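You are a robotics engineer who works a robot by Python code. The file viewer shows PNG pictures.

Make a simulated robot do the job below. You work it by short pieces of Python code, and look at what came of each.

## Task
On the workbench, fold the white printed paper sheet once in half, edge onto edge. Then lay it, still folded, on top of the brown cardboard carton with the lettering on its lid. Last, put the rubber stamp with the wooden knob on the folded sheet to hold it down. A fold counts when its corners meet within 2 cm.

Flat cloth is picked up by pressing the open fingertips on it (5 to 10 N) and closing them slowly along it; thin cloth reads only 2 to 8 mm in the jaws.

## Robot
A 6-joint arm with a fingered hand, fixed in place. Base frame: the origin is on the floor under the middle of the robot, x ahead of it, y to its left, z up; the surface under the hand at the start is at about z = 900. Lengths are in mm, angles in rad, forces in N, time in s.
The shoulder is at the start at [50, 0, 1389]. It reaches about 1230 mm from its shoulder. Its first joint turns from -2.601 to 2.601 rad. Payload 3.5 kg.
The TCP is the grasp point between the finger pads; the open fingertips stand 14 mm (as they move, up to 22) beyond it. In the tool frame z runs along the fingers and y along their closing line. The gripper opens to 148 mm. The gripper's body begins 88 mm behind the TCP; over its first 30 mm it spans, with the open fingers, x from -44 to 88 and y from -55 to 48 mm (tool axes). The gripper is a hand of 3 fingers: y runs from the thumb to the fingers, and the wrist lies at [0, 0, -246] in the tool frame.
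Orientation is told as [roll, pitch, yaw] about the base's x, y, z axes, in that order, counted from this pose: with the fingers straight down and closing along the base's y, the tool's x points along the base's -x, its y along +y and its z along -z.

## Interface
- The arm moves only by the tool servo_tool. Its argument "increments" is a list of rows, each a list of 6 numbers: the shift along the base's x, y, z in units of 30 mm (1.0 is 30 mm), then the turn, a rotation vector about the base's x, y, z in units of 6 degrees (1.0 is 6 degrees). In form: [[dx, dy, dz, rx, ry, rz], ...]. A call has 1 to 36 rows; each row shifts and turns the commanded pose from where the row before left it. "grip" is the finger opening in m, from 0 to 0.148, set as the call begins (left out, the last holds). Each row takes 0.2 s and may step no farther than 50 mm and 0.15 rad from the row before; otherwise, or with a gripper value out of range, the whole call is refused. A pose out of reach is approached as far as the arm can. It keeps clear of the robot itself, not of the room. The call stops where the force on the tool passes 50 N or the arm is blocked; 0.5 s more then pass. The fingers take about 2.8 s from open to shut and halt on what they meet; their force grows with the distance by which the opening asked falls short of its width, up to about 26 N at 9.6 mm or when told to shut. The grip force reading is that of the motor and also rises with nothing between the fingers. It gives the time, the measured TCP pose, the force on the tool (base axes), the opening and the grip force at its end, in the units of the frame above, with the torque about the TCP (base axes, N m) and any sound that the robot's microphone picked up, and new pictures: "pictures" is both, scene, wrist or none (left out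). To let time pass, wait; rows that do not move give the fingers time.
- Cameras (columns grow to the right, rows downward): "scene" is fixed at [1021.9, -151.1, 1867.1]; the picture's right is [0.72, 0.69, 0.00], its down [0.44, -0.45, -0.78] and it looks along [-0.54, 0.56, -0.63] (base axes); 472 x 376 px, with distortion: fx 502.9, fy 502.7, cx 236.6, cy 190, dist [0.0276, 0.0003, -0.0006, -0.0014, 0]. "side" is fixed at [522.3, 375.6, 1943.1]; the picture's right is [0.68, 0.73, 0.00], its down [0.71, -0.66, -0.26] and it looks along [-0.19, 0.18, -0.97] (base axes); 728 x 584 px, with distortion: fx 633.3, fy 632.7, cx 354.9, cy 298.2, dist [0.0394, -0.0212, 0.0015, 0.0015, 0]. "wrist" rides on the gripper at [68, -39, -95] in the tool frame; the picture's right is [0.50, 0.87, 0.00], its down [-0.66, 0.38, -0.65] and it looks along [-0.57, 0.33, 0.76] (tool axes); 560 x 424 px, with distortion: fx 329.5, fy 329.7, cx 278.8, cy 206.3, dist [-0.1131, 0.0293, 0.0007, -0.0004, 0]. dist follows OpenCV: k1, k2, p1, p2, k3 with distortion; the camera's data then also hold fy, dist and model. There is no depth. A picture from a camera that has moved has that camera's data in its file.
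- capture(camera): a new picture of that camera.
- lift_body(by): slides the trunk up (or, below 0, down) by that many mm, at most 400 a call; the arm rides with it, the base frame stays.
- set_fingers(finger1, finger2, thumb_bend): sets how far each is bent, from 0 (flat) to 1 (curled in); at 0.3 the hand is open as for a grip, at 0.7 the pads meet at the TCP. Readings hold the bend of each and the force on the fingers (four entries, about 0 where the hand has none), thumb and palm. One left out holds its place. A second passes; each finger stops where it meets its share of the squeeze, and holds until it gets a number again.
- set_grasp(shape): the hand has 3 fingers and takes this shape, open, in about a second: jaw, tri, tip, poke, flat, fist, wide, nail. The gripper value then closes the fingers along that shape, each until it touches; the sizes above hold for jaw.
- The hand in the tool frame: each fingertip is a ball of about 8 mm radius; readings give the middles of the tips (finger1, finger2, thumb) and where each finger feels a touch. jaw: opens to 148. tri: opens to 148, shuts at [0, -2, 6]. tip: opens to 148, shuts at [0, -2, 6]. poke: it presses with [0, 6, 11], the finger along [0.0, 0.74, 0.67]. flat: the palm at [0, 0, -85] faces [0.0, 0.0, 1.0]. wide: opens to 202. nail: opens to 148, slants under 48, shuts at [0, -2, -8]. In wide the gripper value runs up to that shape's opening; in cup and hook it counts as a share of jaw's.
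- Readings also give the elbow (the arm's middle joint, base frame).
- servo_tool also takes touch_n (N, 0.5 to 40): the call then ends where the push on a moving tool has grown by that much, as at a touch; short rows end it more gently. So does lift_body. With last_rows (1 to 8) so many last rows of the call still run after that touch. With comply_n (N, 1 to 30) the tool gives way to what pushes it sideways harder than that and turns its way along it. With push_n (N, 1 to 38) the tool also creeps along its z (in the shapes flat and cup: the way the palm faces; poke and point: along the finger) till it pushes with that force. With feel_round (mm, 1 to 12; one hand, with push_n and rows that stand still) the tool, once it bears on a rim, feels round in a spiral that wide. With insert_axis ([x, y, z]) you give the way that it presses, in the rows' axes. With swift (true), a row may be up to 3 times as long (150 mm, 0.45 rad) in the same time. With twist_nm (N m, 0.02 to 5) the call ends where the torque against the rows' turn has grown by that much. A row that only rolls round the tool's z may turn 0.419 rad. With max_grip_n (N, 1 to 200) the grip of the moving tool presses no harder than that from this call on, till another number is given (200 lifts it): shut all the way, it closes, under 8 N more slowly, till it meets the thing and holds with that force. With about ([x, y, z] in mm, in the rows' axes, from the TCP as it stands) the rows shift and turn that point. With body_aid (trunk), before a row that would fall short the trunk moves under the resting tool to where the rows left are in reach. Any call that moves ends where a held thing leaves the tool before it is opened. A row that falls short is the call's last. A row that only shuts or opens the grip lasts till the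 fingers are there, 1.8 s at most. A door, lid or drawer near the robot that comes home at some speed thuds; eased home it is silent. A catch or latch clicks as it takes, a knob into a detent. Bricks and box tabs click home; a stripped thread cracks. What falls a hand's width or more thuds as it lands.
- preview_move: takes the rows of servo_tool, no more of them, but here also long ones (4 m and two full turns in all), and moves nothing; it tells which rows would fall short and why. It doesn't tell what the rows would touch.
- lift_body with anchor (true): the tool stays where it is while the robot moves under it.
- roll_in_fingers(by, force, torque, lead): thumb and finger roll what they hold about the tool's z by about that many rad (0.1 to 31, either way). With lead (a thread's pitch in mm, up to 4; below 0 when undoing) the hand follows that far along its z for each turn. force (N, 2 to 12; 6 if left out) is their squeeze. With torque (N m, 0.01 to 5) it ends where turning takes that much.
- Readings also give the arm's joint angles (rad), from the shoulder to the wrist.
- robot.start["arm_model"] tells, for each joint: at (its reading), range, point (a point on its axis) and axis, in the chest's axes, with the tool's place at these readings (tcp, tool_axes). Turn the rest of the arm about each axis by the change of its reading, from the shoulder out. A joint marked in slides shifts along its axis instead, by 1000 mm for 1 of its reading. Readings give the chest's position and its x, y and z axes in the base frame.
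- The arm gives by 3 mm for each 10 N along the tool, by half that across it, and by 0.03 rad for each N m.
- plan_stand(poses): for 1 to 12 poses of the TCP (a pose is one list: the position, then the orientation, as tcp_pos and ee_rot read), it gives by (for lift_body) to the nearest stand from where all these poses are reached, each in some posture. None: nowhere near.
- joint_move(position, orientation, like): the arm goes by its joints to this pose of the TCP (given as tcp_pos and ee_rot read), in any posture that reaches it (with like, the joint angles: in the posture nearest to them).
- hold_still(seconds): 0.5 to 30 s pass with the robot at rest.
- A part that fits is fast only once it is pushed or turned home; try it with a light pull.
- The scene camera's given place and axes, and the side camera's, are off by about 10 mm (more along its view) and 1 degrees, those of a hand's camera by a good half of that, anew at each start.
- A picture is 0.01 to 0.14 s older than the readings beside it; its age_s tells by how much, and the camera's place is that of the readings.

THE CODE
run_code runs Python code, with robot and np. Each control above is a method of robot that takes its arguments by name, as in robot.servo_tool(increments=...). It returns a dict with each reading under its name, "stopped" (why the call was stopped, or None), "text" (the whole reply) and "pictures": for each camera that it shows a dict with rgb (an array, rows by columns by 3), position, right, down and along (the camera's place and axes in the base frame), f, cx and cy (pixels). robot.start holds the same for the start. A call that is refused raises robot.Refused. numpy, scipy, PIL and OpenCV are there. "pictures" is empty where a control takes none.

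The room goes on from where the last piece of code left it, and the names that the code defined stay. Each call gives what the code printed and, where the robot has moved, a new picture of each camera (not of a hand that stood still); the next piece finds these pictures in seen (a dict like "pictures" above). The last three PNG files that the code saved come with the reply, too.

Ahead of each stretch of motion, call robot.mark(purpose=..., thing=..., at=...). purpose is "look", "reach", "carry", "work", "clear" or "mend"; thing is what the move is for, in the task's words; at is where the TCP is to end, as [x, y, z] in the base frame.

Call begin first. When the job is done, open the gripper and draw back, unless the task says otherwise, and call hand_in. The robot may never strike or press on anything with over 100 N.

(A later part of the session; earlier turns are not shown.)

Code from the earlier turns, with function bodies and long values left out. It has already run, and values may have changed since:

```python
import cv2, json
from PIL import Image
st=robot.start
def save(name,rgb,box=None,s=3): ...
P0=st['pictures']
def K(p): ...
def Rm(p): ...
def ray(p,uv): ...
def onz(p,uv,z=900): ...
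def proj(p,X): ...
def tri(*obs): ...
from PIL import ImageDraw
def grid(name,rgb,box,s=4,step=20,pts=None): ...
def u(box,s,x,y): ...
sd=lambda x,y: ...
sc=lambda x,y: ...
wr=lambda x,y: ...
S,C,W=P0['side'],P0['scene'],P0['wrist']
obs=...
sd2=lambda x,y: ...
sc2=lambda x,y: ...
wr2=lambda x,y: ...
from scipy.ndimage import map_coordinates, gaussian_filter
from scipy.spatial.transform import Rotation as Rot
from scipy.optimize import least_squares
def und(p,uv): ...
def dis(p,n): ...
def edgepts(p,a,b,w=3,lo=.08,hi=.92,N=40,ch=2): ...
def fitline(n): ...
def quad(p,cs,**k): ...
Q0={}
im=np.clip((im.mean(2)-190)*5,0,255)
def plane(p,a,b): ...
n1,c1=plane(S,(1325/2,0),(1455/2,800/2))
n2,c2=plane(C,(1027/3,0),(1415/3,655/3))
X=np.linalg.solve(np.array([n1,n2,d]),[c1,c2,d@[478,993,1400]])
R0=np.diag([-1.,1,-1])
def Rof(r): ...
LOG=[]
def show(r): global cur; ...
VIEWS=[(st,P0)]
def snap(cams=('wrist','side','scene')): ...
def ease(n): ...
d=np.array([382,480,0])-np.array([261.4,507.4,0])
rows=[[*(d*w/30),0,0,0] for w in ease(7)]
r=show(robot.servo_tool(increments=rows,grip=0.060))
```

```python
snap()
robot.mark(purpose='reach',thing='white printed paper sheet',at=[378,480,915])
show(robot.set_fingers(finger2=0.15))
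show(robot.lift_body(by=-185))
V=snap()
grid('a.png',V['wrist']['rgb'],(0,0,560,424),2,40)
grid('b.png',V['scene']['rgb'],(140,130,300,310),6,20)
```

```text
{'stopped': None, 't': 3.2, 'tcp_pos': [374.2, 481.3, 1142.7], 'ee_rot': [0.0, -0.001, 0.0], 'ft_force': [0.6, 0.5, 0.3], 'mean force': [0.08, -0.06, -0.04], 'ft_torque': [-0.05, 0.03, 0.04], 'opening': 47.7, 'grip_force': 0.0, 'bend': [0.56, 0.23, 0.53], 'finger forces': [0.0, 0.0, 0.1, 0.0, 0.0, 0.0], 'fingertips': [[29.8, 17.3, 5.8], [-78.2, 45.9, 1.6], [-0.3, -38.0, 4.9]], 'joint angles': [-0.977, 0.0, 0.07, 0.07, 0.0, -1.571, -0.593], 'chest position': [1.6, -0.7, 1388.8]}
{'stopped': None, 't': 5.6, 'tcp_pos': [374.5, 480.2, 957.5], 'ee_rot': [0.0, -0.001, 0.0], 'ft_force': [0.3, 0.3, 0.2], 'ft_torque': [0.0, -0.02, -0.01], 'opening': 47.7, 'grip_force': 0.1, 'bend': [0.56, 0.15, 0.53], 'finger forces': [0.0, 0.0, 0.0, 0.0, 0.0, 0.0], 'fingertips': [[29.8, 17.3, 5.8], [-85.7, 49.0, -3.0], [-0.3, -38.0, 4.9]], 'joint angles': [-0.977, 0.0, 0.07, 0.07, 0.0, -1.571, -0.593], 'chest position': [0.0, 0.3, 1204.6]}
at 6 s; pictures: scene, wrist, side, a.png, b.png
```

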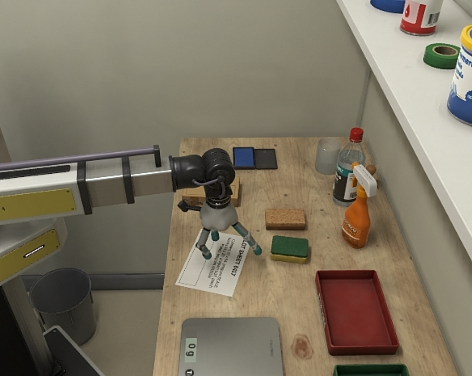

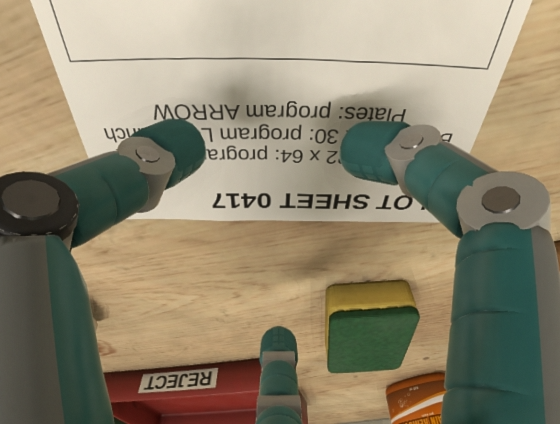

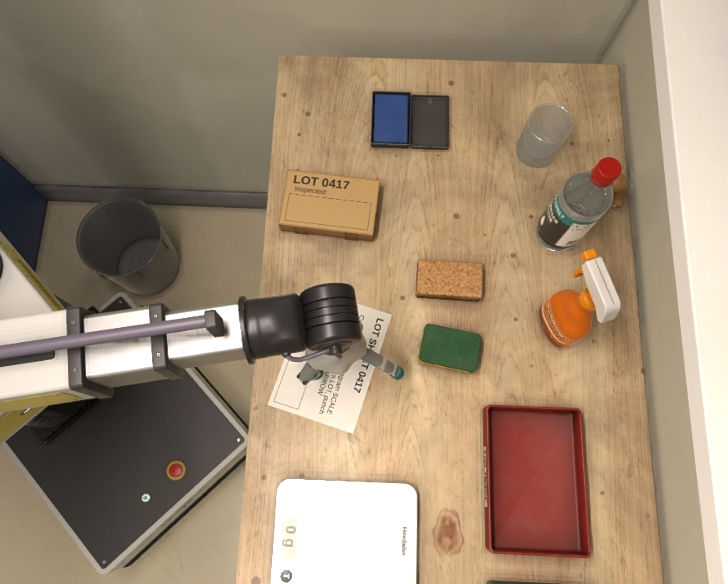

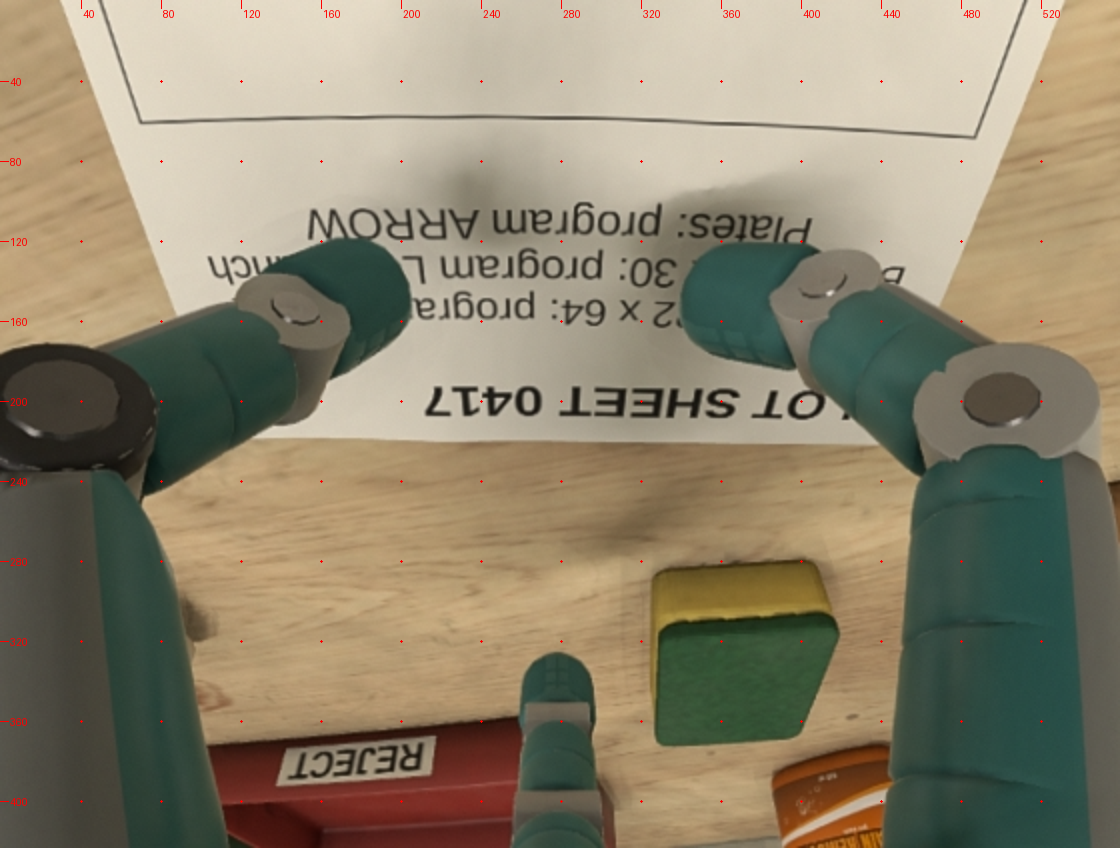

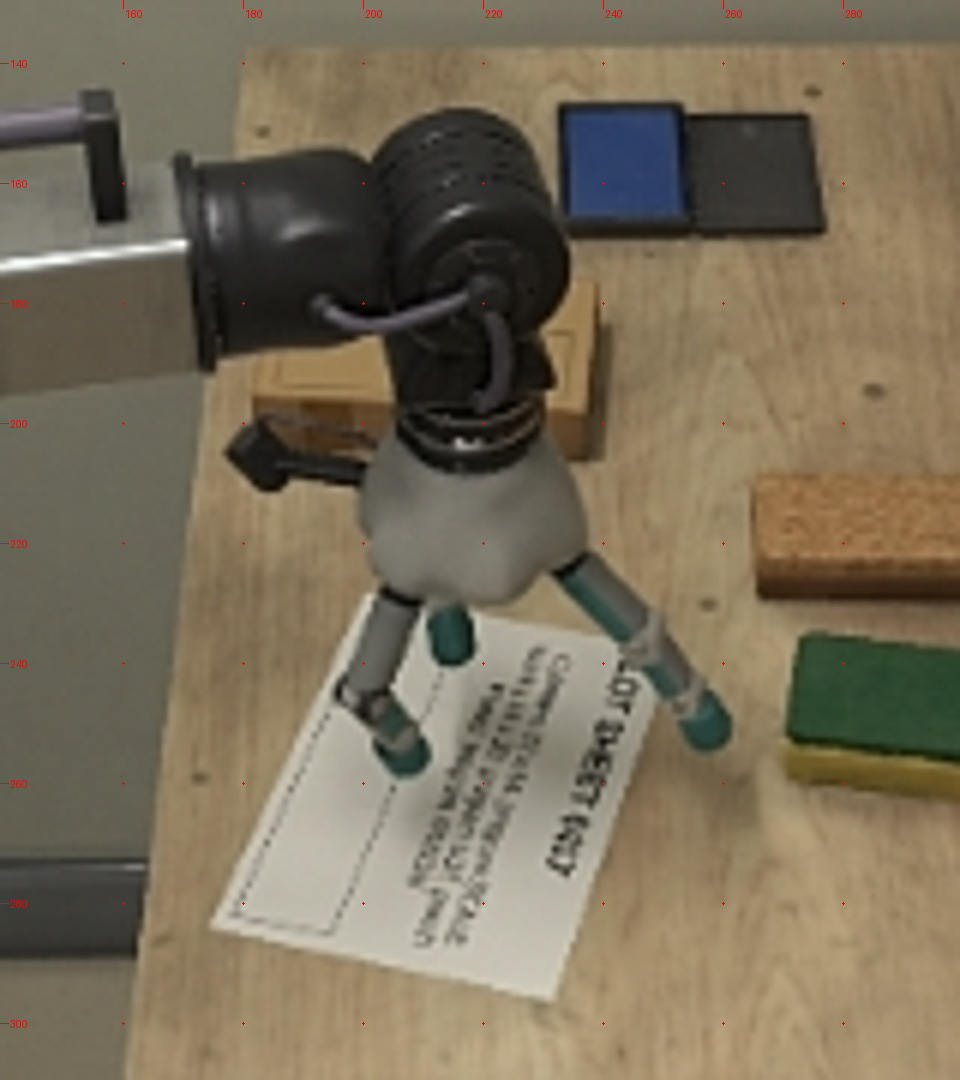

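```python
import copy
PAR={'wrist':np.zeros(6),'side':np.zeros(6),'scene':np.zeros(6)}
def fix(name,p,par=None):
    par=PAR[name] if par is None else par
    R=Rm(p); U,_,Vt=np.linalg.svd(R); R=U@Vt
    q=dict(p); q['position']=np.array(p['position'],float)+R.T@par[:3]
    R2=Rot.from_rotvec(np.radians(par[3:])).as_matrix()@R
    q['right'],q['down'],q['along']=R2; return q
ZT=900.
def ortho(p,x0,x1,y0,y1,z,res=1.):
    xs=np.arange(x0,x1,res); ys=np.arange(y0,y1,res); X,Y=np.meshgrid(xs,ys)
    Xc=(np.c_[X.ravel(),Y.ravel(),np.full(X.size,z)]-p['position'])@Rm(p).T
    n=Xc[:,:2]/Xc[:,2:]; r2=(n**2).sum(1); k1,k2,p1,p2,k3=p['dist']
    f=1+k1*r2+k2*r2**2; xd=n[:,0]*f+2*p1*n[:,0]*n[:,1]+p2*(r2+2*n[:,0]**2); yd=n[:,1]*f+p1*(r2+2*n[:,1]**2)+2*p2*n[:,0]*n[:,1]
    U=(xd*p['f']+p['cx']); Vv=(yd*p['fy']+p['cy']); bad=(Xc[:,2]<=0)|(r2>2); U[bad]=-9
    return cv2.remap(np.asarray(p['rgb']).astype(np.uint8),U.reshape(X.shape).astype(np.float32),Vv.reshape(X.shape).astype(np.float32),cv2.INTER_LINEAR)
BOX=(100,800,200,1000)
def hp(im):
    g=im.astype(np.float32).mean(2); return cv2.GaussianBlur(g,(0,0),1.3)-cv2.GaussianBlur(g,(0,0),7)
def matches(pa,pb,search=18,h=16,step=14,thr=.72):
    A=ortho(pa,*BOX,ZT);B=ortho(pb,*BOX,ZT);a=hp(A);b=hp(B);out=[]
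    def ok(im):
        im=im.reshape(-1,3).astype(float); return ((im[:,0]>im[:,2]*1.0)&(im[:,0]>=im[:,1]*.97)&(im[:,0]<im[:,2]*2.0)&(im[:,0]>45)).mean()>.97
    for y in range(h+search,a.shape[0]-h-search,step):
        for x in range(h+search,a.shape[1]-h-search,step):
            if not(ok(A[y-h-6:y+h+7,x-h-6:x+h+7]) and ok(B[y-h-6:y+h+7,x-h-6:x+h+7])): continue
            T=a[y-h:y+h+1,x-h:x+h+1]
            gy,gx=np.gradient(T); ev=np.linalg.eigvalsh(np.array([[(gx*gx).mean(),(gx*gy).mean()],[(gx*gy).mean(),(gy*gy).mean()]]))
            if ev[0]<.2*ev[1] or ev[0]<.08: continue
            m=cv2.matchTemplate(b[y-h-search:y+h+search+1,x-h-search:x+h+search+1],T,cv2.TM_CCOEFF_NORMED)
            j,i=np.unravel_index(m.argmax(),m.shape)
            if m[j,i]<thr or min(i,j)==0 or max(i,j)==2*search: continue
            di=.5*(m[j,i-1]-m[j,i+1])/(m[j,i-1]-2*m[j,i]+m[j,i+1]); dj=.5*(m[j-1,i]-m[j+1,i])/(m[j-1,i]-2*m[j,i]+m[j+1,i])
            out.append((proj(pa,[BOX[0]+x,BOX[2]+y,ZT])[0],proj(pb,[BOX[0]+x+i-search+di,BOX[2]+y+j-search+dj,ZT])[0]))
    return np.array(out)
def onzs(p,uv,z):
    n=und(p,uv); d=np.c_[n,np.ones(len(n))]@Rm(p); return p['position']+d*((z-p['position'][2])/d[:,2:])
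def tips(r): return np.array(r['tcp_pos'])+np.array(r['fingertips'])@Rof(r).T
W0,W1,W2=[VIEWS[i][1]['wrist'] for i in range(3)]
PAIRS=[('wrist',W0,'side',S),('wrist',W1,'side',S),('wrist',W2,'side',S),('wrist',W0,'wrist',W1),('wrist',W0,'wrist',W2),('wrist',W1,'wrist',W2),('scene',C,'side',S),('scene',C,'wrist',W0)]
sc3=lambda x,y:u((140,130),6,x,y)
TIPOBS=[('side',S,tips(st)[2],sd(92,552),.7),('side',S,tips(st)[1],sd(519,460),.7),('scene',C,tips(st)[2],sc(104,303),.7),('scene',C,tips(st)[1],sc(457,245),.7),
 ('scene',C,tips(VIEWS[2][0])[1],sc3(708,728),.7),('scene',C,tips(VIEWS[2][0])[2],sc3(408,753),.7),
 ('wrist',W2,tips(VIEWS[2][0])[2],(351/2-.5,293/2-.5),2.5),('wrist',W2,tips(VIEWS[2][0])[0],(736/2-.5,297/2-.5),2.5),('wrist',W2,tips(VIEWS[2][0])[1],(557/2-.5,688/2-.5),2.5)]
def solve(M):
    global ZT
    def res(x):
        par=dict(zip(['wrist','side','scene'],x[:18].reshape(3,6))); z=x[18]; o=[]
        for (na,pa,nb,pb),m in zip(PAIRS,M):
            if len(m)==0: continue
            e=(onzs(fix(na,pa,par[na]),m[:,0],z)-onzs(fix(nb,pb,par[nb]),m[:,1],z))[:,:2]
            o.append(e.ravel()/ (1.0*max(1,np.sqrt(len(m)/30))))
        for n,p,X,uv,sg in TIPOBS: o.append((proj(fix(n,p,par[n]),X)[0]-uv)/sg)
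        o+= [par['wrist']/np.array([4,4,5,.5,.5,.5]),par['side']/np.array([8,8,12,.8,.8,.8]),par['scene']/np.array([8,8,12,.8,.8,.8]),[(z-900)/ZSIG]]
        return np.concatenate(o)
    s=least_squares(res,np.r_[PAR['wrist'],PAR['side'],PAR['scene'],ZT],loss='soft_l1')
    for i,n in enumerate(['wrist','side','scene']): PAR[n]=s.x[6*i:6*i+6]
    ZT=s.x[18]; return s
ZSIG=5
for it,se in enumerate((22,6)):
    M=[matches(fix(na,pa),fix(nb,pb),search=se) for na,pa,nb,pb in PAIRS]; s=solve(M)
    print([len(m) for m in M],{k:np.round(v,2).tolist() for k,v in PAR.items()},ZT)
for (na,pa,nb,pb),m in zip(PAIRS,M):
    if len(m): print(na,nb,np.median(np.linalg.norm(onzs(fix(na,pa),m[:,0],ZT)-onzs(fix(nb,pb),m[:,1],ZT),axis=1)).round(2))
for n,p,X,uv,sg in TIPOBS: print(n,proj(fix(n,p),X)[0]-uv)
for n,p in [('side',S),('scene',C),('wrist',W)]:
    X=onzs(fix(n,p),Q0[n],ZT); print(n,X.mean(0),[round(float(np.linalg.norm(X[i]-X[(i+1)%4])),1) for i in range(4)],np.degrees(np.arctan2(*(X[0]+X[1]-X[2]-X[3])[[1,0]])))
```

```text
[367, 282, 124, 271, 104, 123, 482, 279] {'wrist': [2.06, -0.92, 2.54, -0.13, 0.3, -0.79], 'side': [0.13, 11.03, -3.21, -1.21, -0.44, -0.47], 'scene': [-8.62, -0.85, -0.58, -0.07, -1.28, -0.23]} 899.8890159268836
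[391, 306, 142, 267, 100, 125, 500, 352] {'wrist': [2.13, -0.91, 2.57, -0.13, 0.32, -0.79], 'side': [-0.33, 12.06, -3.16, -1.26, -0.46, -0.49], 'scene': [-9.53, -0.31, -0.87, -0.1, -1.32, -0.24]} 899.9079699253654
wrist side 0.47
wrist side 0.36
wrist side 0.63
wrist wrist 0.74
wrist wrist 0.82
wrist wrist 0.49
scene side 0.3
scene wrist 0.44
side [ 0.8 -1.5]
side [-2.  -1.6]
scene [0.2 0.1]
scene [-1.1  0.1]
scene [-1.   0.7]
scene [0.1 0.1]
wrist [0.5 4. ]
wrist [-9.9  1.5]
wrist [-1.3 -4.8]
side [363.9 478.  899.9] [147.2, 209.4, 147.4, 209.2] 118.06775309404985
scene [364.  478.2 899.9] [147.3, 209.2, 146.6, 209.6] 117.98967919489937
wrist [364.  477.5 899.9] [148.0, 210.1, 147.7, 209.5] 118.07059229472596
at 6 s; pictures: none, as the robot has not moved
```

```python
CEN=np.array([364.0,477.8]); ANG=118.05
def FK(r): return np.array(r['tcp_pos']),Rof(r)
show(robot.set_fingers(finger1=0.53,thumb_bend=0.53))
T=tips(cur); mid=(T[0]+T[2])/2; a=np.degrees(np.arctan2(*(T[0]-T[2])[[1,0]])); print(T,mid,a)
dyaw=ANG-a; off=Rot.from_euler('z',dyaw,degrees=True).apply(mid-cur['tcp_pos'])
tgt=CEN-off[:2]; d=tgt-np.array(cur['tcp_pos'][:2]); print(tgt,d,dyaw)
robot.mark(purpose='reach',thing='white printed paper sheet',at=[float(tgt[0]),float(tgt[1]),914])
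show(robot.servo_tool(increments=[[d[0]/60,d[1]/60,0,0,0,dyaw/12]]*2))
show(robot.lift_body(by=-30))
T=tips(cur); print(T,(T[0]+T[2])/2,np.degrees(np.arctan2(*(T[0]-T[2])[[1,0]])))
V=snap()
w=fix('wrist',V['wrist'])
SHEET=onzs(fix('side',S),Q0['side'],900)
grid('a.png',w['rgb'],(0,0,560,424),2,40,pts=np.r_[proj(w,T),proj(w,[[*CEN,900]]),proj(w,np.c_[T[[0,2],:2],[900,900]]),proj(w,SHEET[[1,2]])])
```

```text
{'stopped': None, 't': 6.5, 'tcp_pos': [373.9, 480.5, 958.8], 'ee_rot': [0.0, -0.001, 0.0], 'ft_force': [1.4, 0.0, -0.5], 'mean force': [-0.29, 0.0, 0.17], 'ft_torque': [-0.02, -0.03, -0.02], 'opening': 53.2, 'grip_force': 0.0, 'bend': [0.53, 0.15, 0.53], 'finger forces': [0.0, 0.0, 0.1, 0.0, 0.1, 0.0], 'fingertips': [[33.7, 20.1, 5.6], [-85.7, 49.0, -3.0], [0.0, -39.5, 5.2]], 'joint angles': [-0.977, 0.0, 0.07, 0.07, 0.0, -1.571, -0.593], 'chest position': [0.0, 0.3, 1205.1]}
[[340.2 500.6 953.2]
 [459.6 529.5 961.9]
 [373.9 441.  953.6]] [357.1 470.8 953.4] 119.48508766403283
[381.1 487.1] [7.2 6.6] -1.4350876640328352
{'stopped': None, 't': 7.4, 'tcp_pos': [382.9, 486.6, 957.5], 'ee_rot': [-0.001, 0.0, -0.026], 'ft_force': [-0.7, -0.6, -0.6], 'ft_torque': [-0.02, -0.02, 0.02], 'opening': 53.2, 'grip_force': 0.1, 'bend': [0.53, 0.15, 0.53], 'finger forces': [0.0, 0.0, 0.0, 0.0, 0.0, 0.1], 'fingertips': [[33.7, 20.1, 5.6], [-85.7, 49.0, -3.0], [0.0, -39.5, 5.2]], 'joint angles': [-0.974, 0.0, 0.075, 0.075, 0.0, -1.571, -0.571], "joints allow a turn about the tool's z of": [3.491, -2.443], 'chest position': [0.0, 0.3, 1205.1]}
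{'stopped': None, 't': 8.2, 'tcp_pos': [381.4, 486.3, 927.5], 'ee_rot': [0.001, 0.0, -0.026], 'ft_force': [-0.3, 0.5, 0.4], 'ft_torque': [0.01, -0.03, -0.05], 'opening': 53.2, 'grip_force': 0.1, 'bend': [0.53, 0.15, 0.53], 'finger forces': [0.1, 0.0, 0.1, 0.1, 0.1, 0.1], 'fingertips': [[33.7, 20.1, 5.6], [-85.7, 49.0, -3.0], [0.0, -39.5, 5.2]], 'joint angles': [-0.974, 0.0, 0.075, 0.075, 0.0, -1.571, -0.571], 'chest position': [-0.5, -0.4, 1172.5]}
[[348.2 507.3 921.9]
 [468.3 533.1 930.5]
 [380.4 446.8 922.3]] [364.3 477.  922.1] 117.995548568662
at 8 s; pictures: scene, wrist, side, a.png
```

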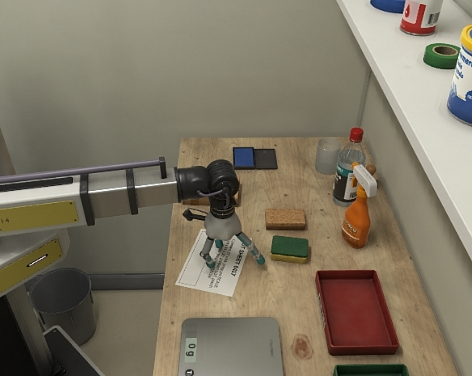

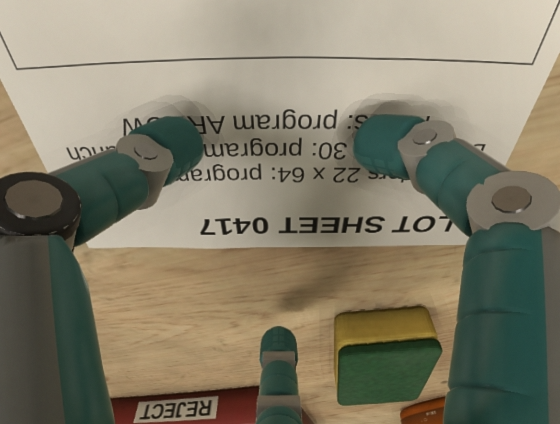

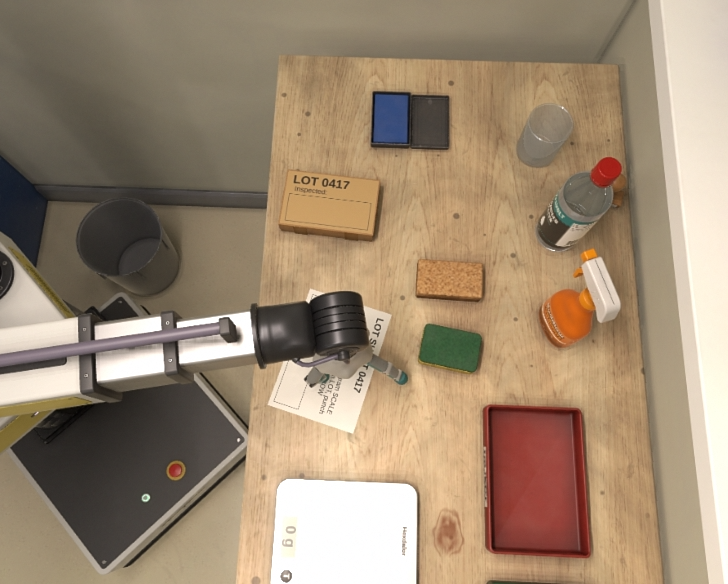

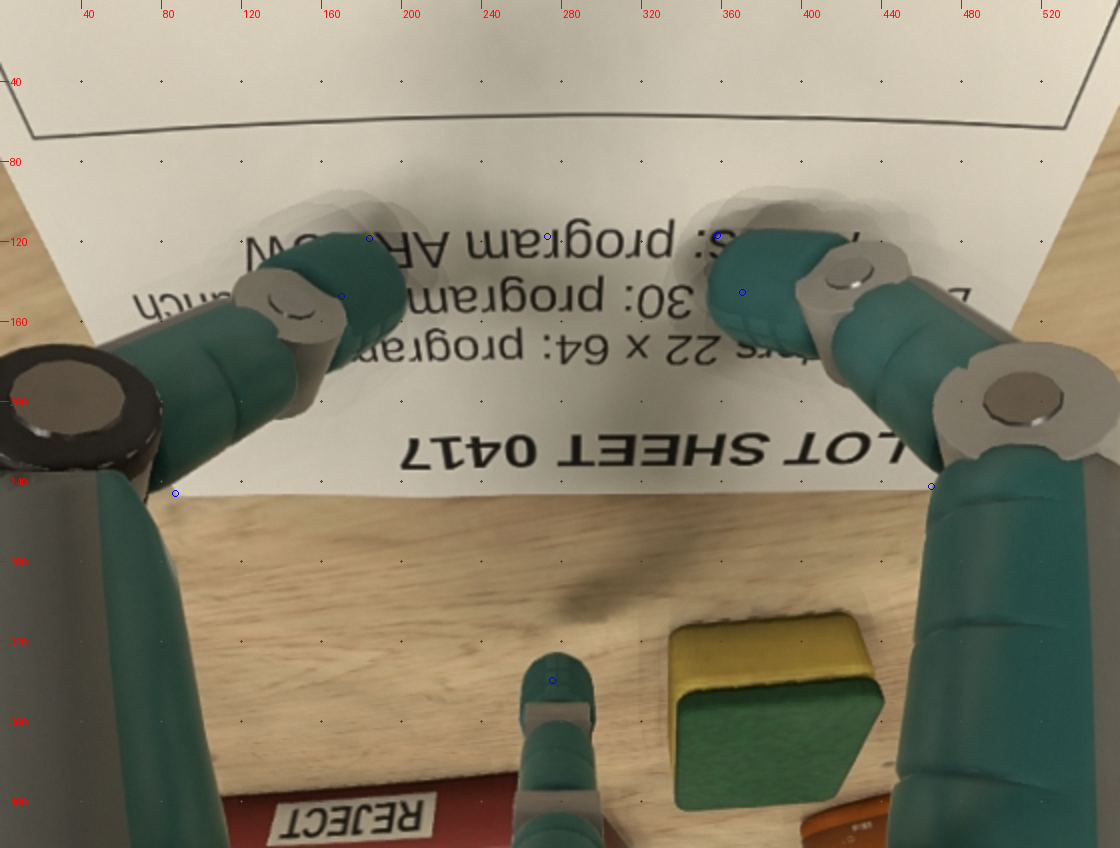

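```python
show(robot.lift_body(by=-18,touch_n=4))
print(cur['text'])
```

```text
{'stopped': 'the force on the tool changed by as much as was asked; the commanded pose is now the measured one', 't': 9.8, 'tcp_pos': [381.7, 486.7, 916.6], 'ee_rot': [-0.001, 0.001, -0.026], 'ft_force': [0.0, 0.3, 0.1], 'ft_torque': [0.05, -0.03, -0.04], 'opening': 51.4, 'grip_force': 0.0, 'bend': [0.53, 0.15, 0.53], 'finger forces': [0.0, 0.0, 0.0, 0.1, 0.0, 0.1], 'fingertips': [[35.0, 18.8, 5.8], [-85.7, 49.0, -3.0], [-0.9, -38.3, 5.6]], 'joint angles': [-0.972, 0.0, 0.075, 0.075, 0.002, -1.574, -0.572], 'chest position': [-0.3, -1.3, 1161.5]}
t: 9.8
tcp_pos: [381.7, 486.7, 916.6]
ee_rot: [-0.001, 0.001, -0.026]
ft_force: [0.0, 0.3, 0.1]
ft_torque: [0.05, -0.03, -0.04]
opening: 51.4
grip_force: 0.0
shape: fingers
bend: [0.53, 0.15, 0.53]
finger forces: [0.0, 0.0, 0.0, 0.1, 0.0, 0.1]
fingertips: [[35.0, 18.8, 5.8], [-85.7, 49.0, -3.0], [-0.9, -38.3, 5.6]]
joint angles: [-0.972, 0.0, 0.075, 0.075, 0.002, -1.574, -0.572]
elbow: [324.7, 400.8, 1161.8]
trunk travel left (down, up): [-676.0, 294.0]
chest position: [-0.3, -1.3, 1161.5]
chest axes: [[1.0, 0.0, 0.0003], [0.0, 1.0, 0.0003], [-0.0003, -0.0003, 1.0]]
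stopped: the force on the tool changed by as much as was asked; the commanded pose is now the measured one
at 10 s; pictures: scene, wrist, side
```

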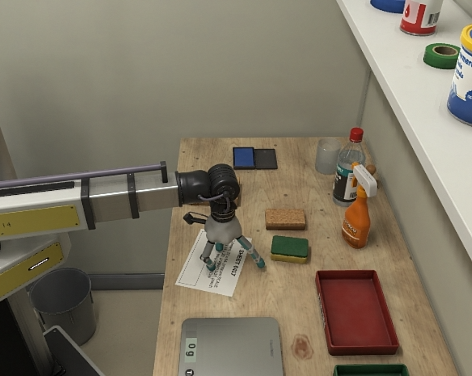

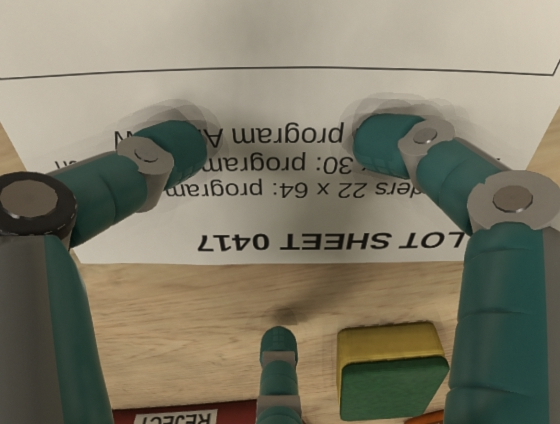

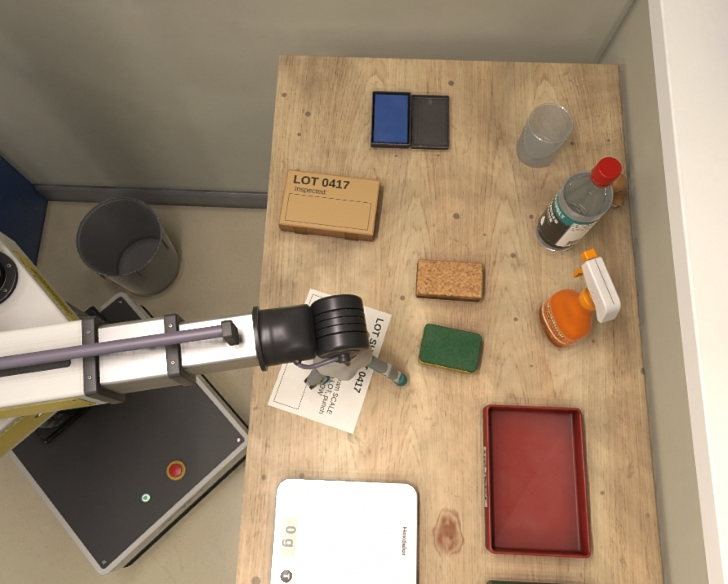

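```python
V=snap()
T=tips(cur); print(T,(T[0]+T[2])/2,np.degrees(np.arctan2(*(T[0]-T[2])[[1,0]])))
def oimg(name,p,box,z,res=.5,pts=None,step=50):
    im=ortho(p,*box,z,res)[::-1]; im=Image.fromarray(np.ascontiguousarray(im)); d=ImageDraw.Draw(im); H=im.height
    for x in range(int(np.ceil(box[0]/step))*step,box[1],step):
        d.text(((x-box[0])/res+2,2),str(x),fill=(255,0,0))
        for y in range(int(np.ceil(box[2]/step))*step,box[3],step):
            X=(x-box[0])/res;Y=H-1-(y-box[2])/res; d.ellipse([X-1.5,Y-1.5,X+1.5,Y+1.5],fill=(255,0,0))
    for y in range(int(np.ceil(box[2]/step))*step,box[3],step): d.text((2,H-1-(y-box[2])/res),str(y),fill=(255,0,0))
    if pts is not None:
        for q in pts:
            X=(q[0]-box[0])/res;Y=H-1-(q[1]-box[2])/res; d.ellipse([X-4,Y-4,X+4,Y+4],outline=(0,0,255))
    im.save(name)
oimg('a.png',fix('side',V['side']),(220,520,320,640),900,.33,SHEET)
oimg('b.png',fix('wrist',V['wrist']),(220,520,320,640),901,.33,np.r_[SHEET,T[[0,2]]])
w=fix('wrist',V['wrist'])
e=onzs(w,edgepts(w,(90,263),(450,262),w=6,lo=0,hi=1),901); l=fitline(e[:,:2]); print('far edge dir',np.degrees(np.arctan2(l[0],-l[1]))%180, (e[:,:2]@l[:2]+l[2]).round(1))
```

```text
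[[347.2 506.4 910.8]
 [468.6 533.5 919.5]
 [381.6 448.4 911. ]] [364.4 477.4 910.9] 120.66904479072677
far edge dir 118.10217191119065 [-0.4 -0.3 -0.2  0.4  0.5  0.5  0.4  0.4  0.3  0.1 -0.1 -0.3 -0.6 -0.7
 -0.7 -0.4 -0.2 -0.1  0.3  0.3  0.2  0.2  0.2  0.1  0.  -0.   0.   0.
  0.   0.1  0.1  0.1 -0.1 -0.1 -0.  -0.1 -0.   0.2  0.1 -0.1]
at 10 s; pictures: a.png, b.png
```

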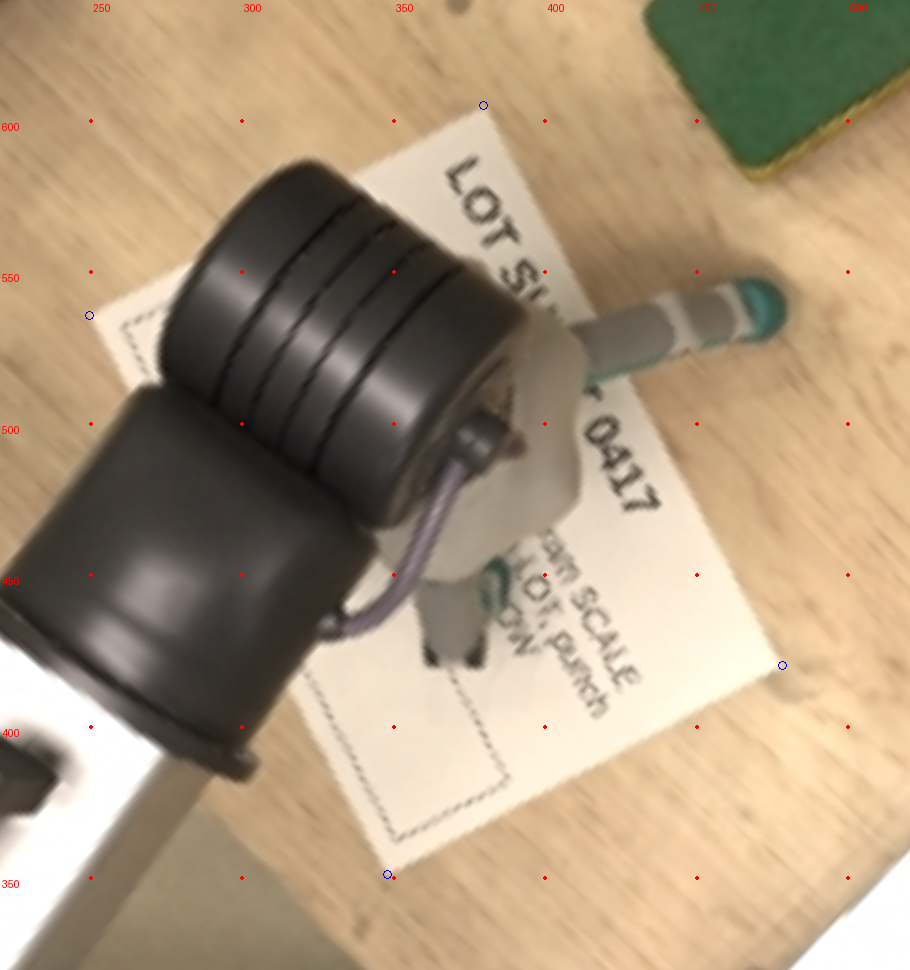

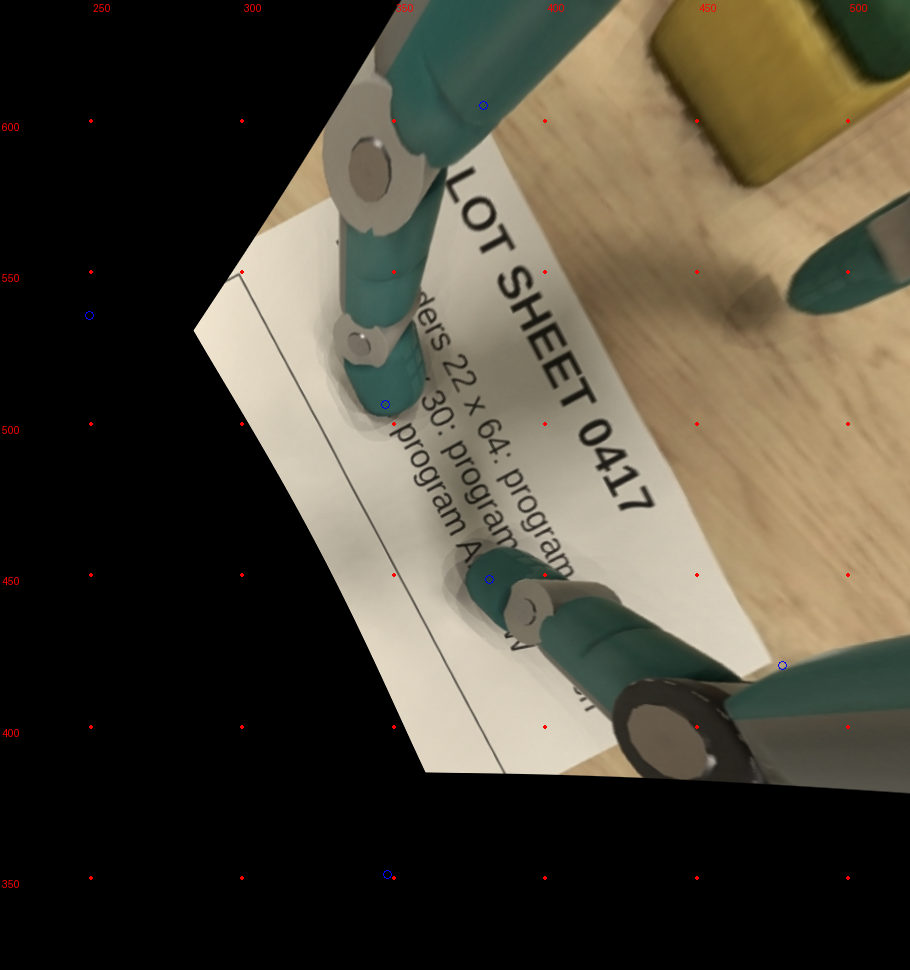

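```python
robot.mark(purpose='work',thing='white printed paper sheet',at=[382,487,913])
try:
    r=show(robot.servo_tool(increments=[[0]*6]*5,push_n=8)); print(r['text'])
except robot.Refused as e: print('refused',e)
```

```text
{'stopped': 'stopped in row 1: the held thing left the tool; the commanded pose is now the measured one', 't': 10.5, 'tcp_pos': [381.4, 487.2, 915.3], 'ee_rot': [0.001, 0.001, -0.026], 'ft_force': [0.4, -0.4, 2.5], 'ft_torque': [0.06, 0.08, 0.04], 'opening': 52.9, 'grip_force': 0.0, 'bend': [0.53, 0.15, 0.53], 'finger forces': [0.0, 0.0, 0.1, 0.1, 0.0, 0.1], 'fingertips': [[35.0, 18.8, 5.8], [-85.7, 49.0, -3.0], [0.2, -39.6, 6.3]], 'joint angles': [-0.972, 0.0, 0.075, 0.075, 0.002, -1.571, -0.572], "joints allow a turn about the tool's z of": [3.491, -2.443], 'chest position': [-0.1, -1.0, 1161.1], 'stopped in row 1': 'the held thing left the tool; the commanded pose is now the measured one'}
t: 10.5
tcp_pos: [381.4, 487.2, 915.3]
ee_rot: [0.001, 0.001, -0.026]
ft_force: [0.4, -0.4, 2.5]
ft_torque: [0.06, 0.08, 0.04]
opening: 52.9
grip_force: 0.0
shape: fingers
bend: [0.53, 0.15, 0.53]
finger forces: [0.0, 0.0, 0.1, 0.1, 0.0, 0.1]
fingertips: [[35.0, 18.8, 5.8], [-85.7, 49.0, -3.0], [0.2, -39.6, 6.3]]
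joint angles: [-0.972, 0.0, 0.075, 0.075, 0.002, -1.571, -0.572]
elbow: [324.9, 405.1, 1161.7]
joints allow a turn about the tool's z of: [3.491, -2.443]
trunk travel left (down, up): [-676.0, 294.0]
chest position: [-0.1, -1.0, 1161.1]
chest axes: [[1.0, 0.0, 0.0001], [0.0, 1.0, 0.0], [-0.0001, 0.0, 1.0]]
stopped in row 1: the held thing left the tool; the commanded pose is now the measured one
at 11 s; pictures: scene, wrist, side
```

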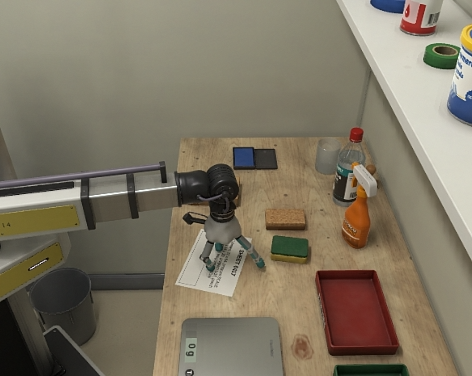

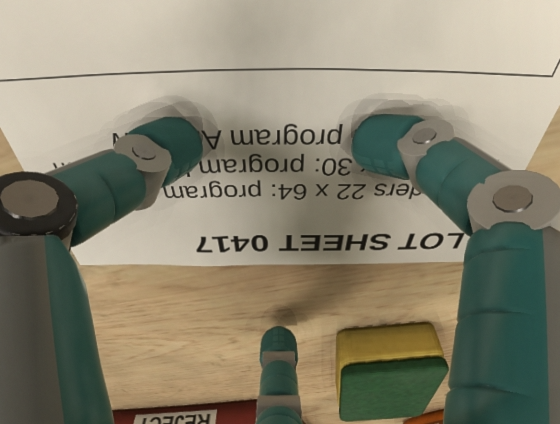

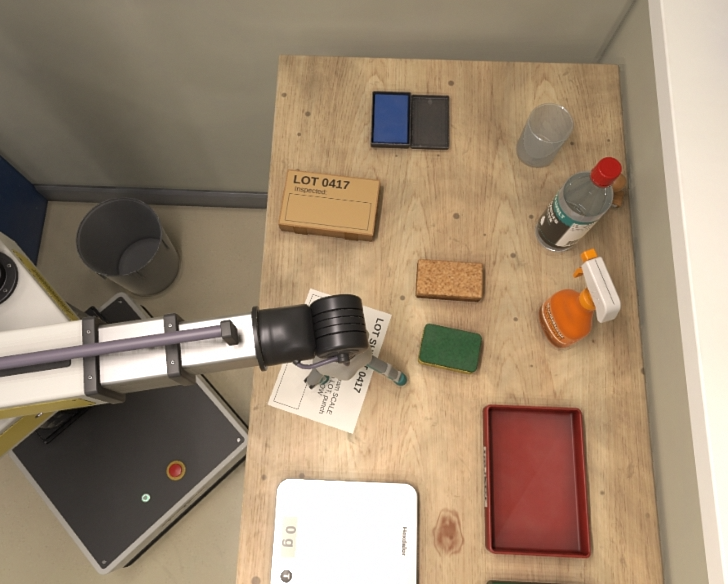

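```python
try:
    show(robot.lift_body(by=-2))
except robot.Refused as e: print('refused',e)
```

```text
{'stopped': None, 't': 11.3, 'tcp_pos': [381.2, 486.5, 914.7], 'ee_rot': [-0.001, 0.008, -0.024], 'ft_force': [1.1, -1.1, 18.3], 'ft_torque': [0.01, 0.41, 0.06], 'opening': 52.9, 'grip_force': 3.0, 'bend': [0.53, 0.15, 0.52], 'finger forces': [3.7, 0.1, 0.1, 0.0, 2.0, 0.1], 'fingertips': [[34.3, 20.0, 5.2], [-85.7, 49.0, -3.0], [0.3, -38.9, 5.7]], 'touch': [[33.2, 20.2, 14.0], None, [-3.2, -40.7, 14.2]], 'joint angles': [-0.97, 0.0, 0.075, 0.075, 0.007, -1.58, -0.576], 'chest position': [-0.3, -0.6, 1158.8]}
at 11 s; pictures: scene, wrist, side
```

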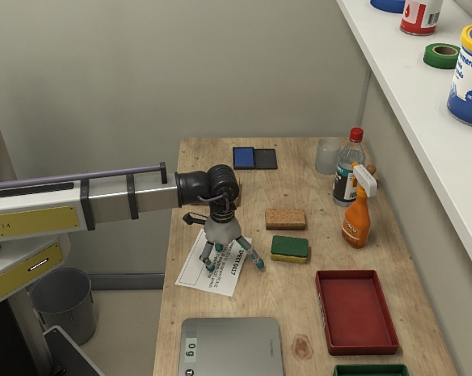

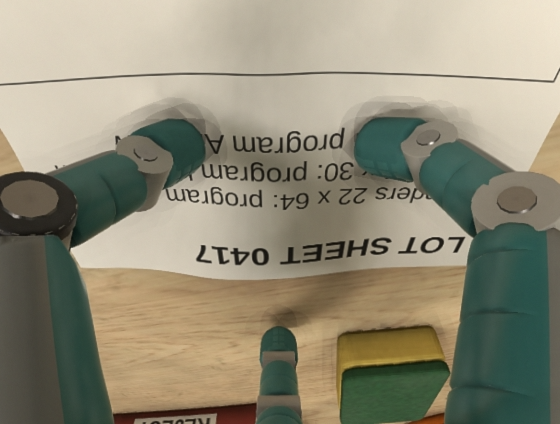

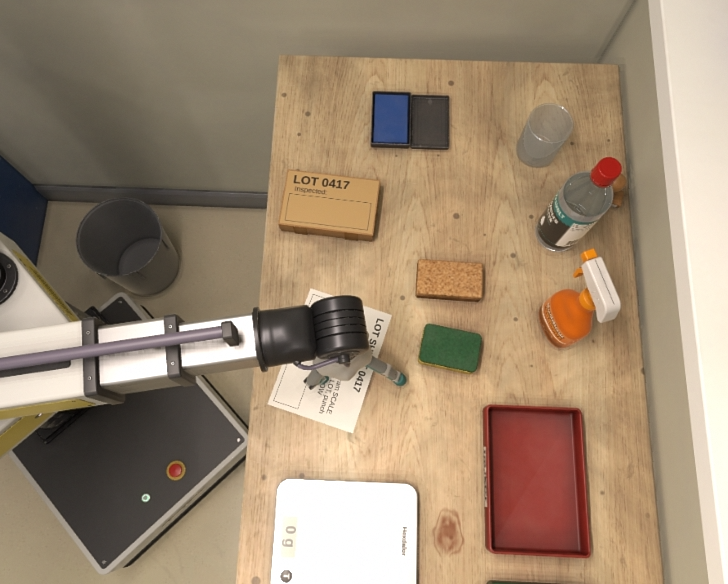

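```python
show(robot.lift_body(by=1))
show(robot.set_fingers(finger1=0.61,thumb_bend=0.61))
V=snap()
grid('a.png',V['scene']['rgb'],(160,190,280,310),8,20)
```

```text
{'stopped': None, 't': 12.7, 'tcp_pos': [380.4, 488.9, 913.3], 'ee_rot': [-0.001, 0.013, -0.026], 'ft_force': [1.1, 2.2, 20.3], 'ft_torque': [-0.06, 0.38, 0.03], 'opening': 53.4, 'grip_force': 3.1, 'bend': [0.54, 0.15, 0.51], 'finger forces': [4.5, 0.1, 0.0, 0.0, 1.3, 0.0], 'fingertips': [[33.8, 18.3, 6.5], [-85.7, 49.0, -3.0], [0.1, -41.1, 5.8]], 'touch': [[31.2, 21.8, 15.1], None, [-4.6, -44.1, 15.5]], 'joint angles': [-0.97, 0.0, 0.077, 0.077, 0.01, -1.58, -0.574], 'chest position': [-0.4, -1.9, 1160.1]}
{'stopped': None, 't': 13.6, 'tcp_pos': [378.7, 486.2, 914.4], 'ee_rot': [-0.005, 0.014, -0.024], 'ft_force': [-3.2, -1.9, 28.5], 'mean force': [-1.32, -0.93, 27.01], 'ft_torque': [-0.18, 0.44, 0.04], 'opening': 39.6, 'grip_force': 5.5, 'bend': [0.57, 0.15, 0.59], 'finger forces': [4.6, 0.0, 0.1, 0.0, 6.9, 0.1], 'fingertips': [[27.7, 16.9, 6.4], [-85.7, 49.0, -3.0], [-0.2, -29.9, 6.9]], 'touch': [[26.7, 18.3, 14.7], None, [-3.0, -33.6, 14.9]], 'joint angles': [-0.972, 0.0, 0.075, 0.075, 0.009, -1.587, -0.574], 'chest position': [-1.2, -1.2, 1159.2]}
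at 14 s; pictures: scene, wrist, side, a.png
```

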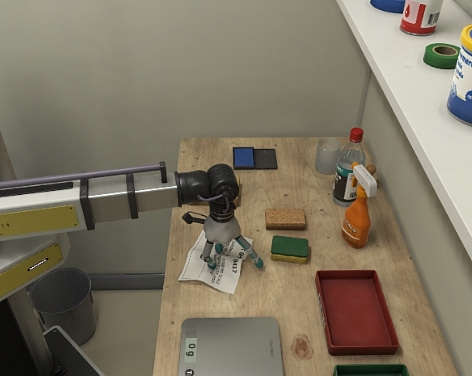

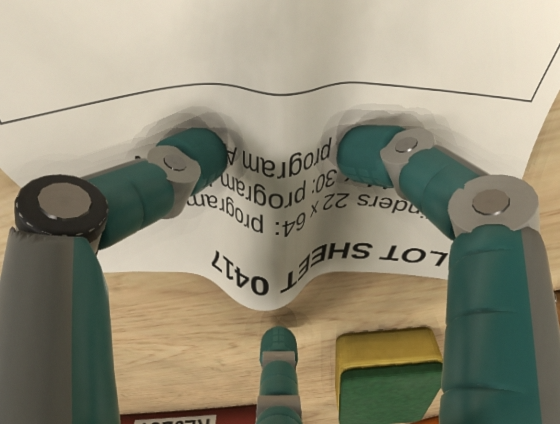

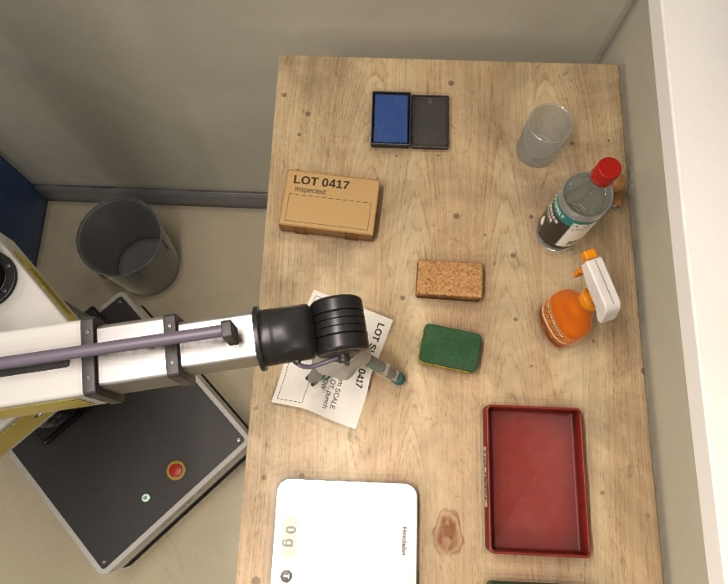

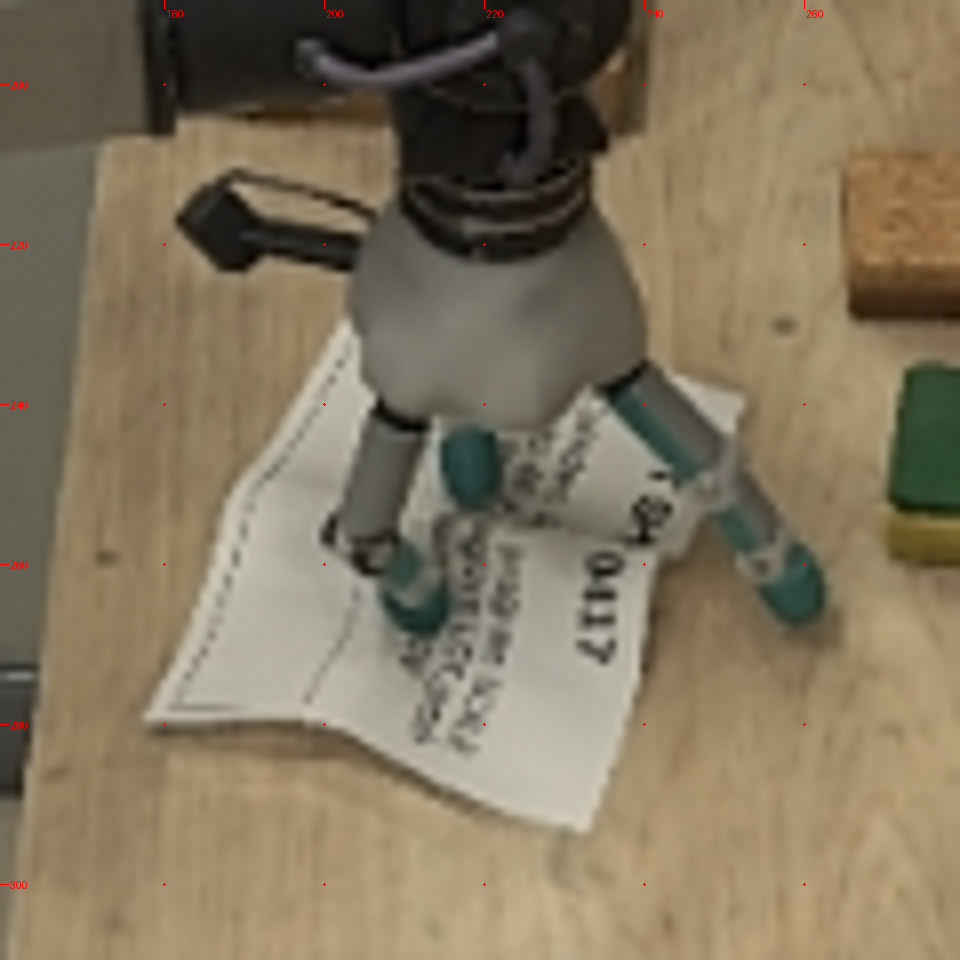

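```python
show(robot.lift_body(by=2))
```

```text
{'stopped': None, 't': 14.4, 'tcp_pos': [382.5, 486.8, 915.9], 'ee_rot': [0.0, 0.004, -0.026], 'ft_force': [-0.3, 0.0, 3.1], 'ft_torque': [0.03, 0.02, -0.04], 'opening': 30.2, 'grip_force': 0.0, 'bend': [0.6, 0.15, 0.61], 'finger forces': [0.0, 0.1, 0.0, 0.0, 0.0, 0.1], 'fingertips': [[22.1, 14.0, 5.7], [-85.7, 49.0, -3.0], [-0.5, -25.8, 5.7]], 'joint angles': [-0.972, 0.0, 0.075, 0.075, 0.003, -1.574, -0.572], 'chest position': [0.4, -0.2, 1160.7]}
at 14 s; pictures: scene, wrist, side
```

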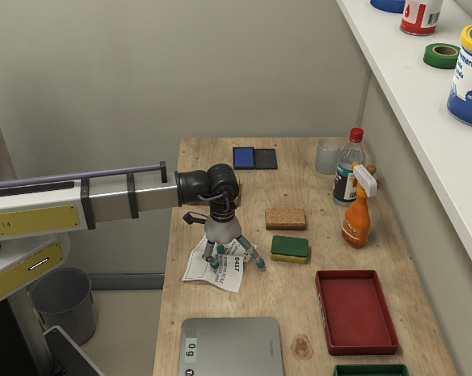

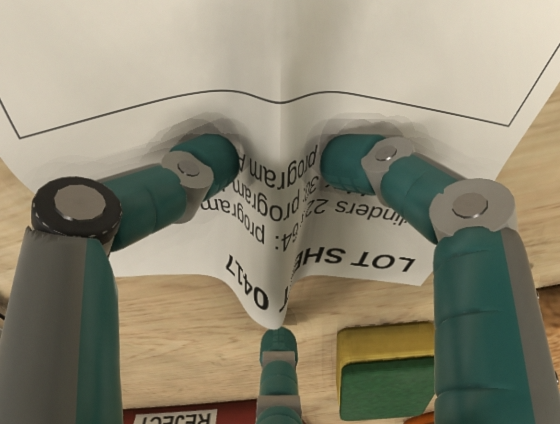

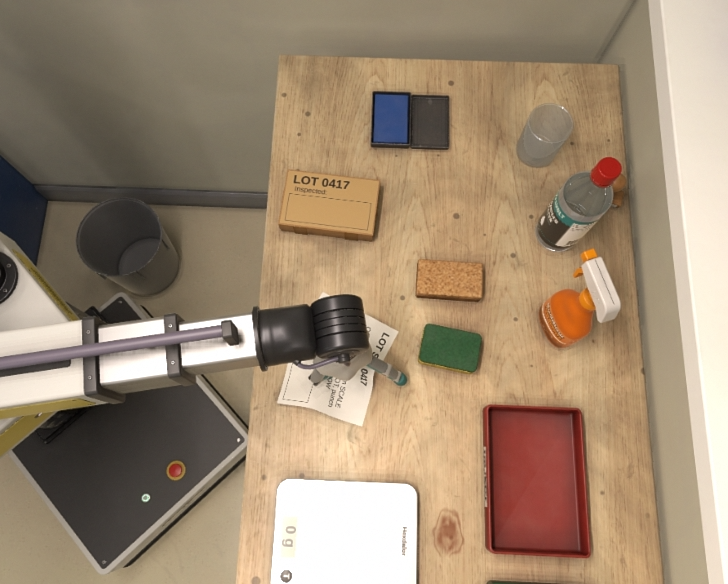

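```python
show(robot.set_fingers(finger1=0.715,thumb_bend=0.715))
V=snap()
grid('a.png',V['scene']['rgb'],(160,190,280,310),8,20)
```

```text
{'stopped': None, 't': 15.5, 'tcp_pos': [381.6, 486.8, 915.6], 'ee_rot': [0.002, 0.002, -0.026], 'ft_force': [-1.3, 1.6, 5.1], 'mean force': [-0.69, 0.6, 4.37], 'ft_torque': [0.05, 0.04, 0.01], 'opening': 0.1, 'grip_force': 0.1, 'bend': [0.68, 0.15, 0.7], 'finger forces': [0.1, 0.0, 0.1, 0.0, 0.0, 0.1], 'fingertips': [[9.1, 4.8, 7.1], [-85.7, 49.0, -3.0], [-0.3, -6.8, 5.8]], 'joint angles': [-0.972, 0.0, 0.075, 0.075, 0.003, -1.571, -0.572], 'chest position': [0.2, -0.4, 1161.0]}
at 16 s; pictures: scene, wrist, side, a.png
```

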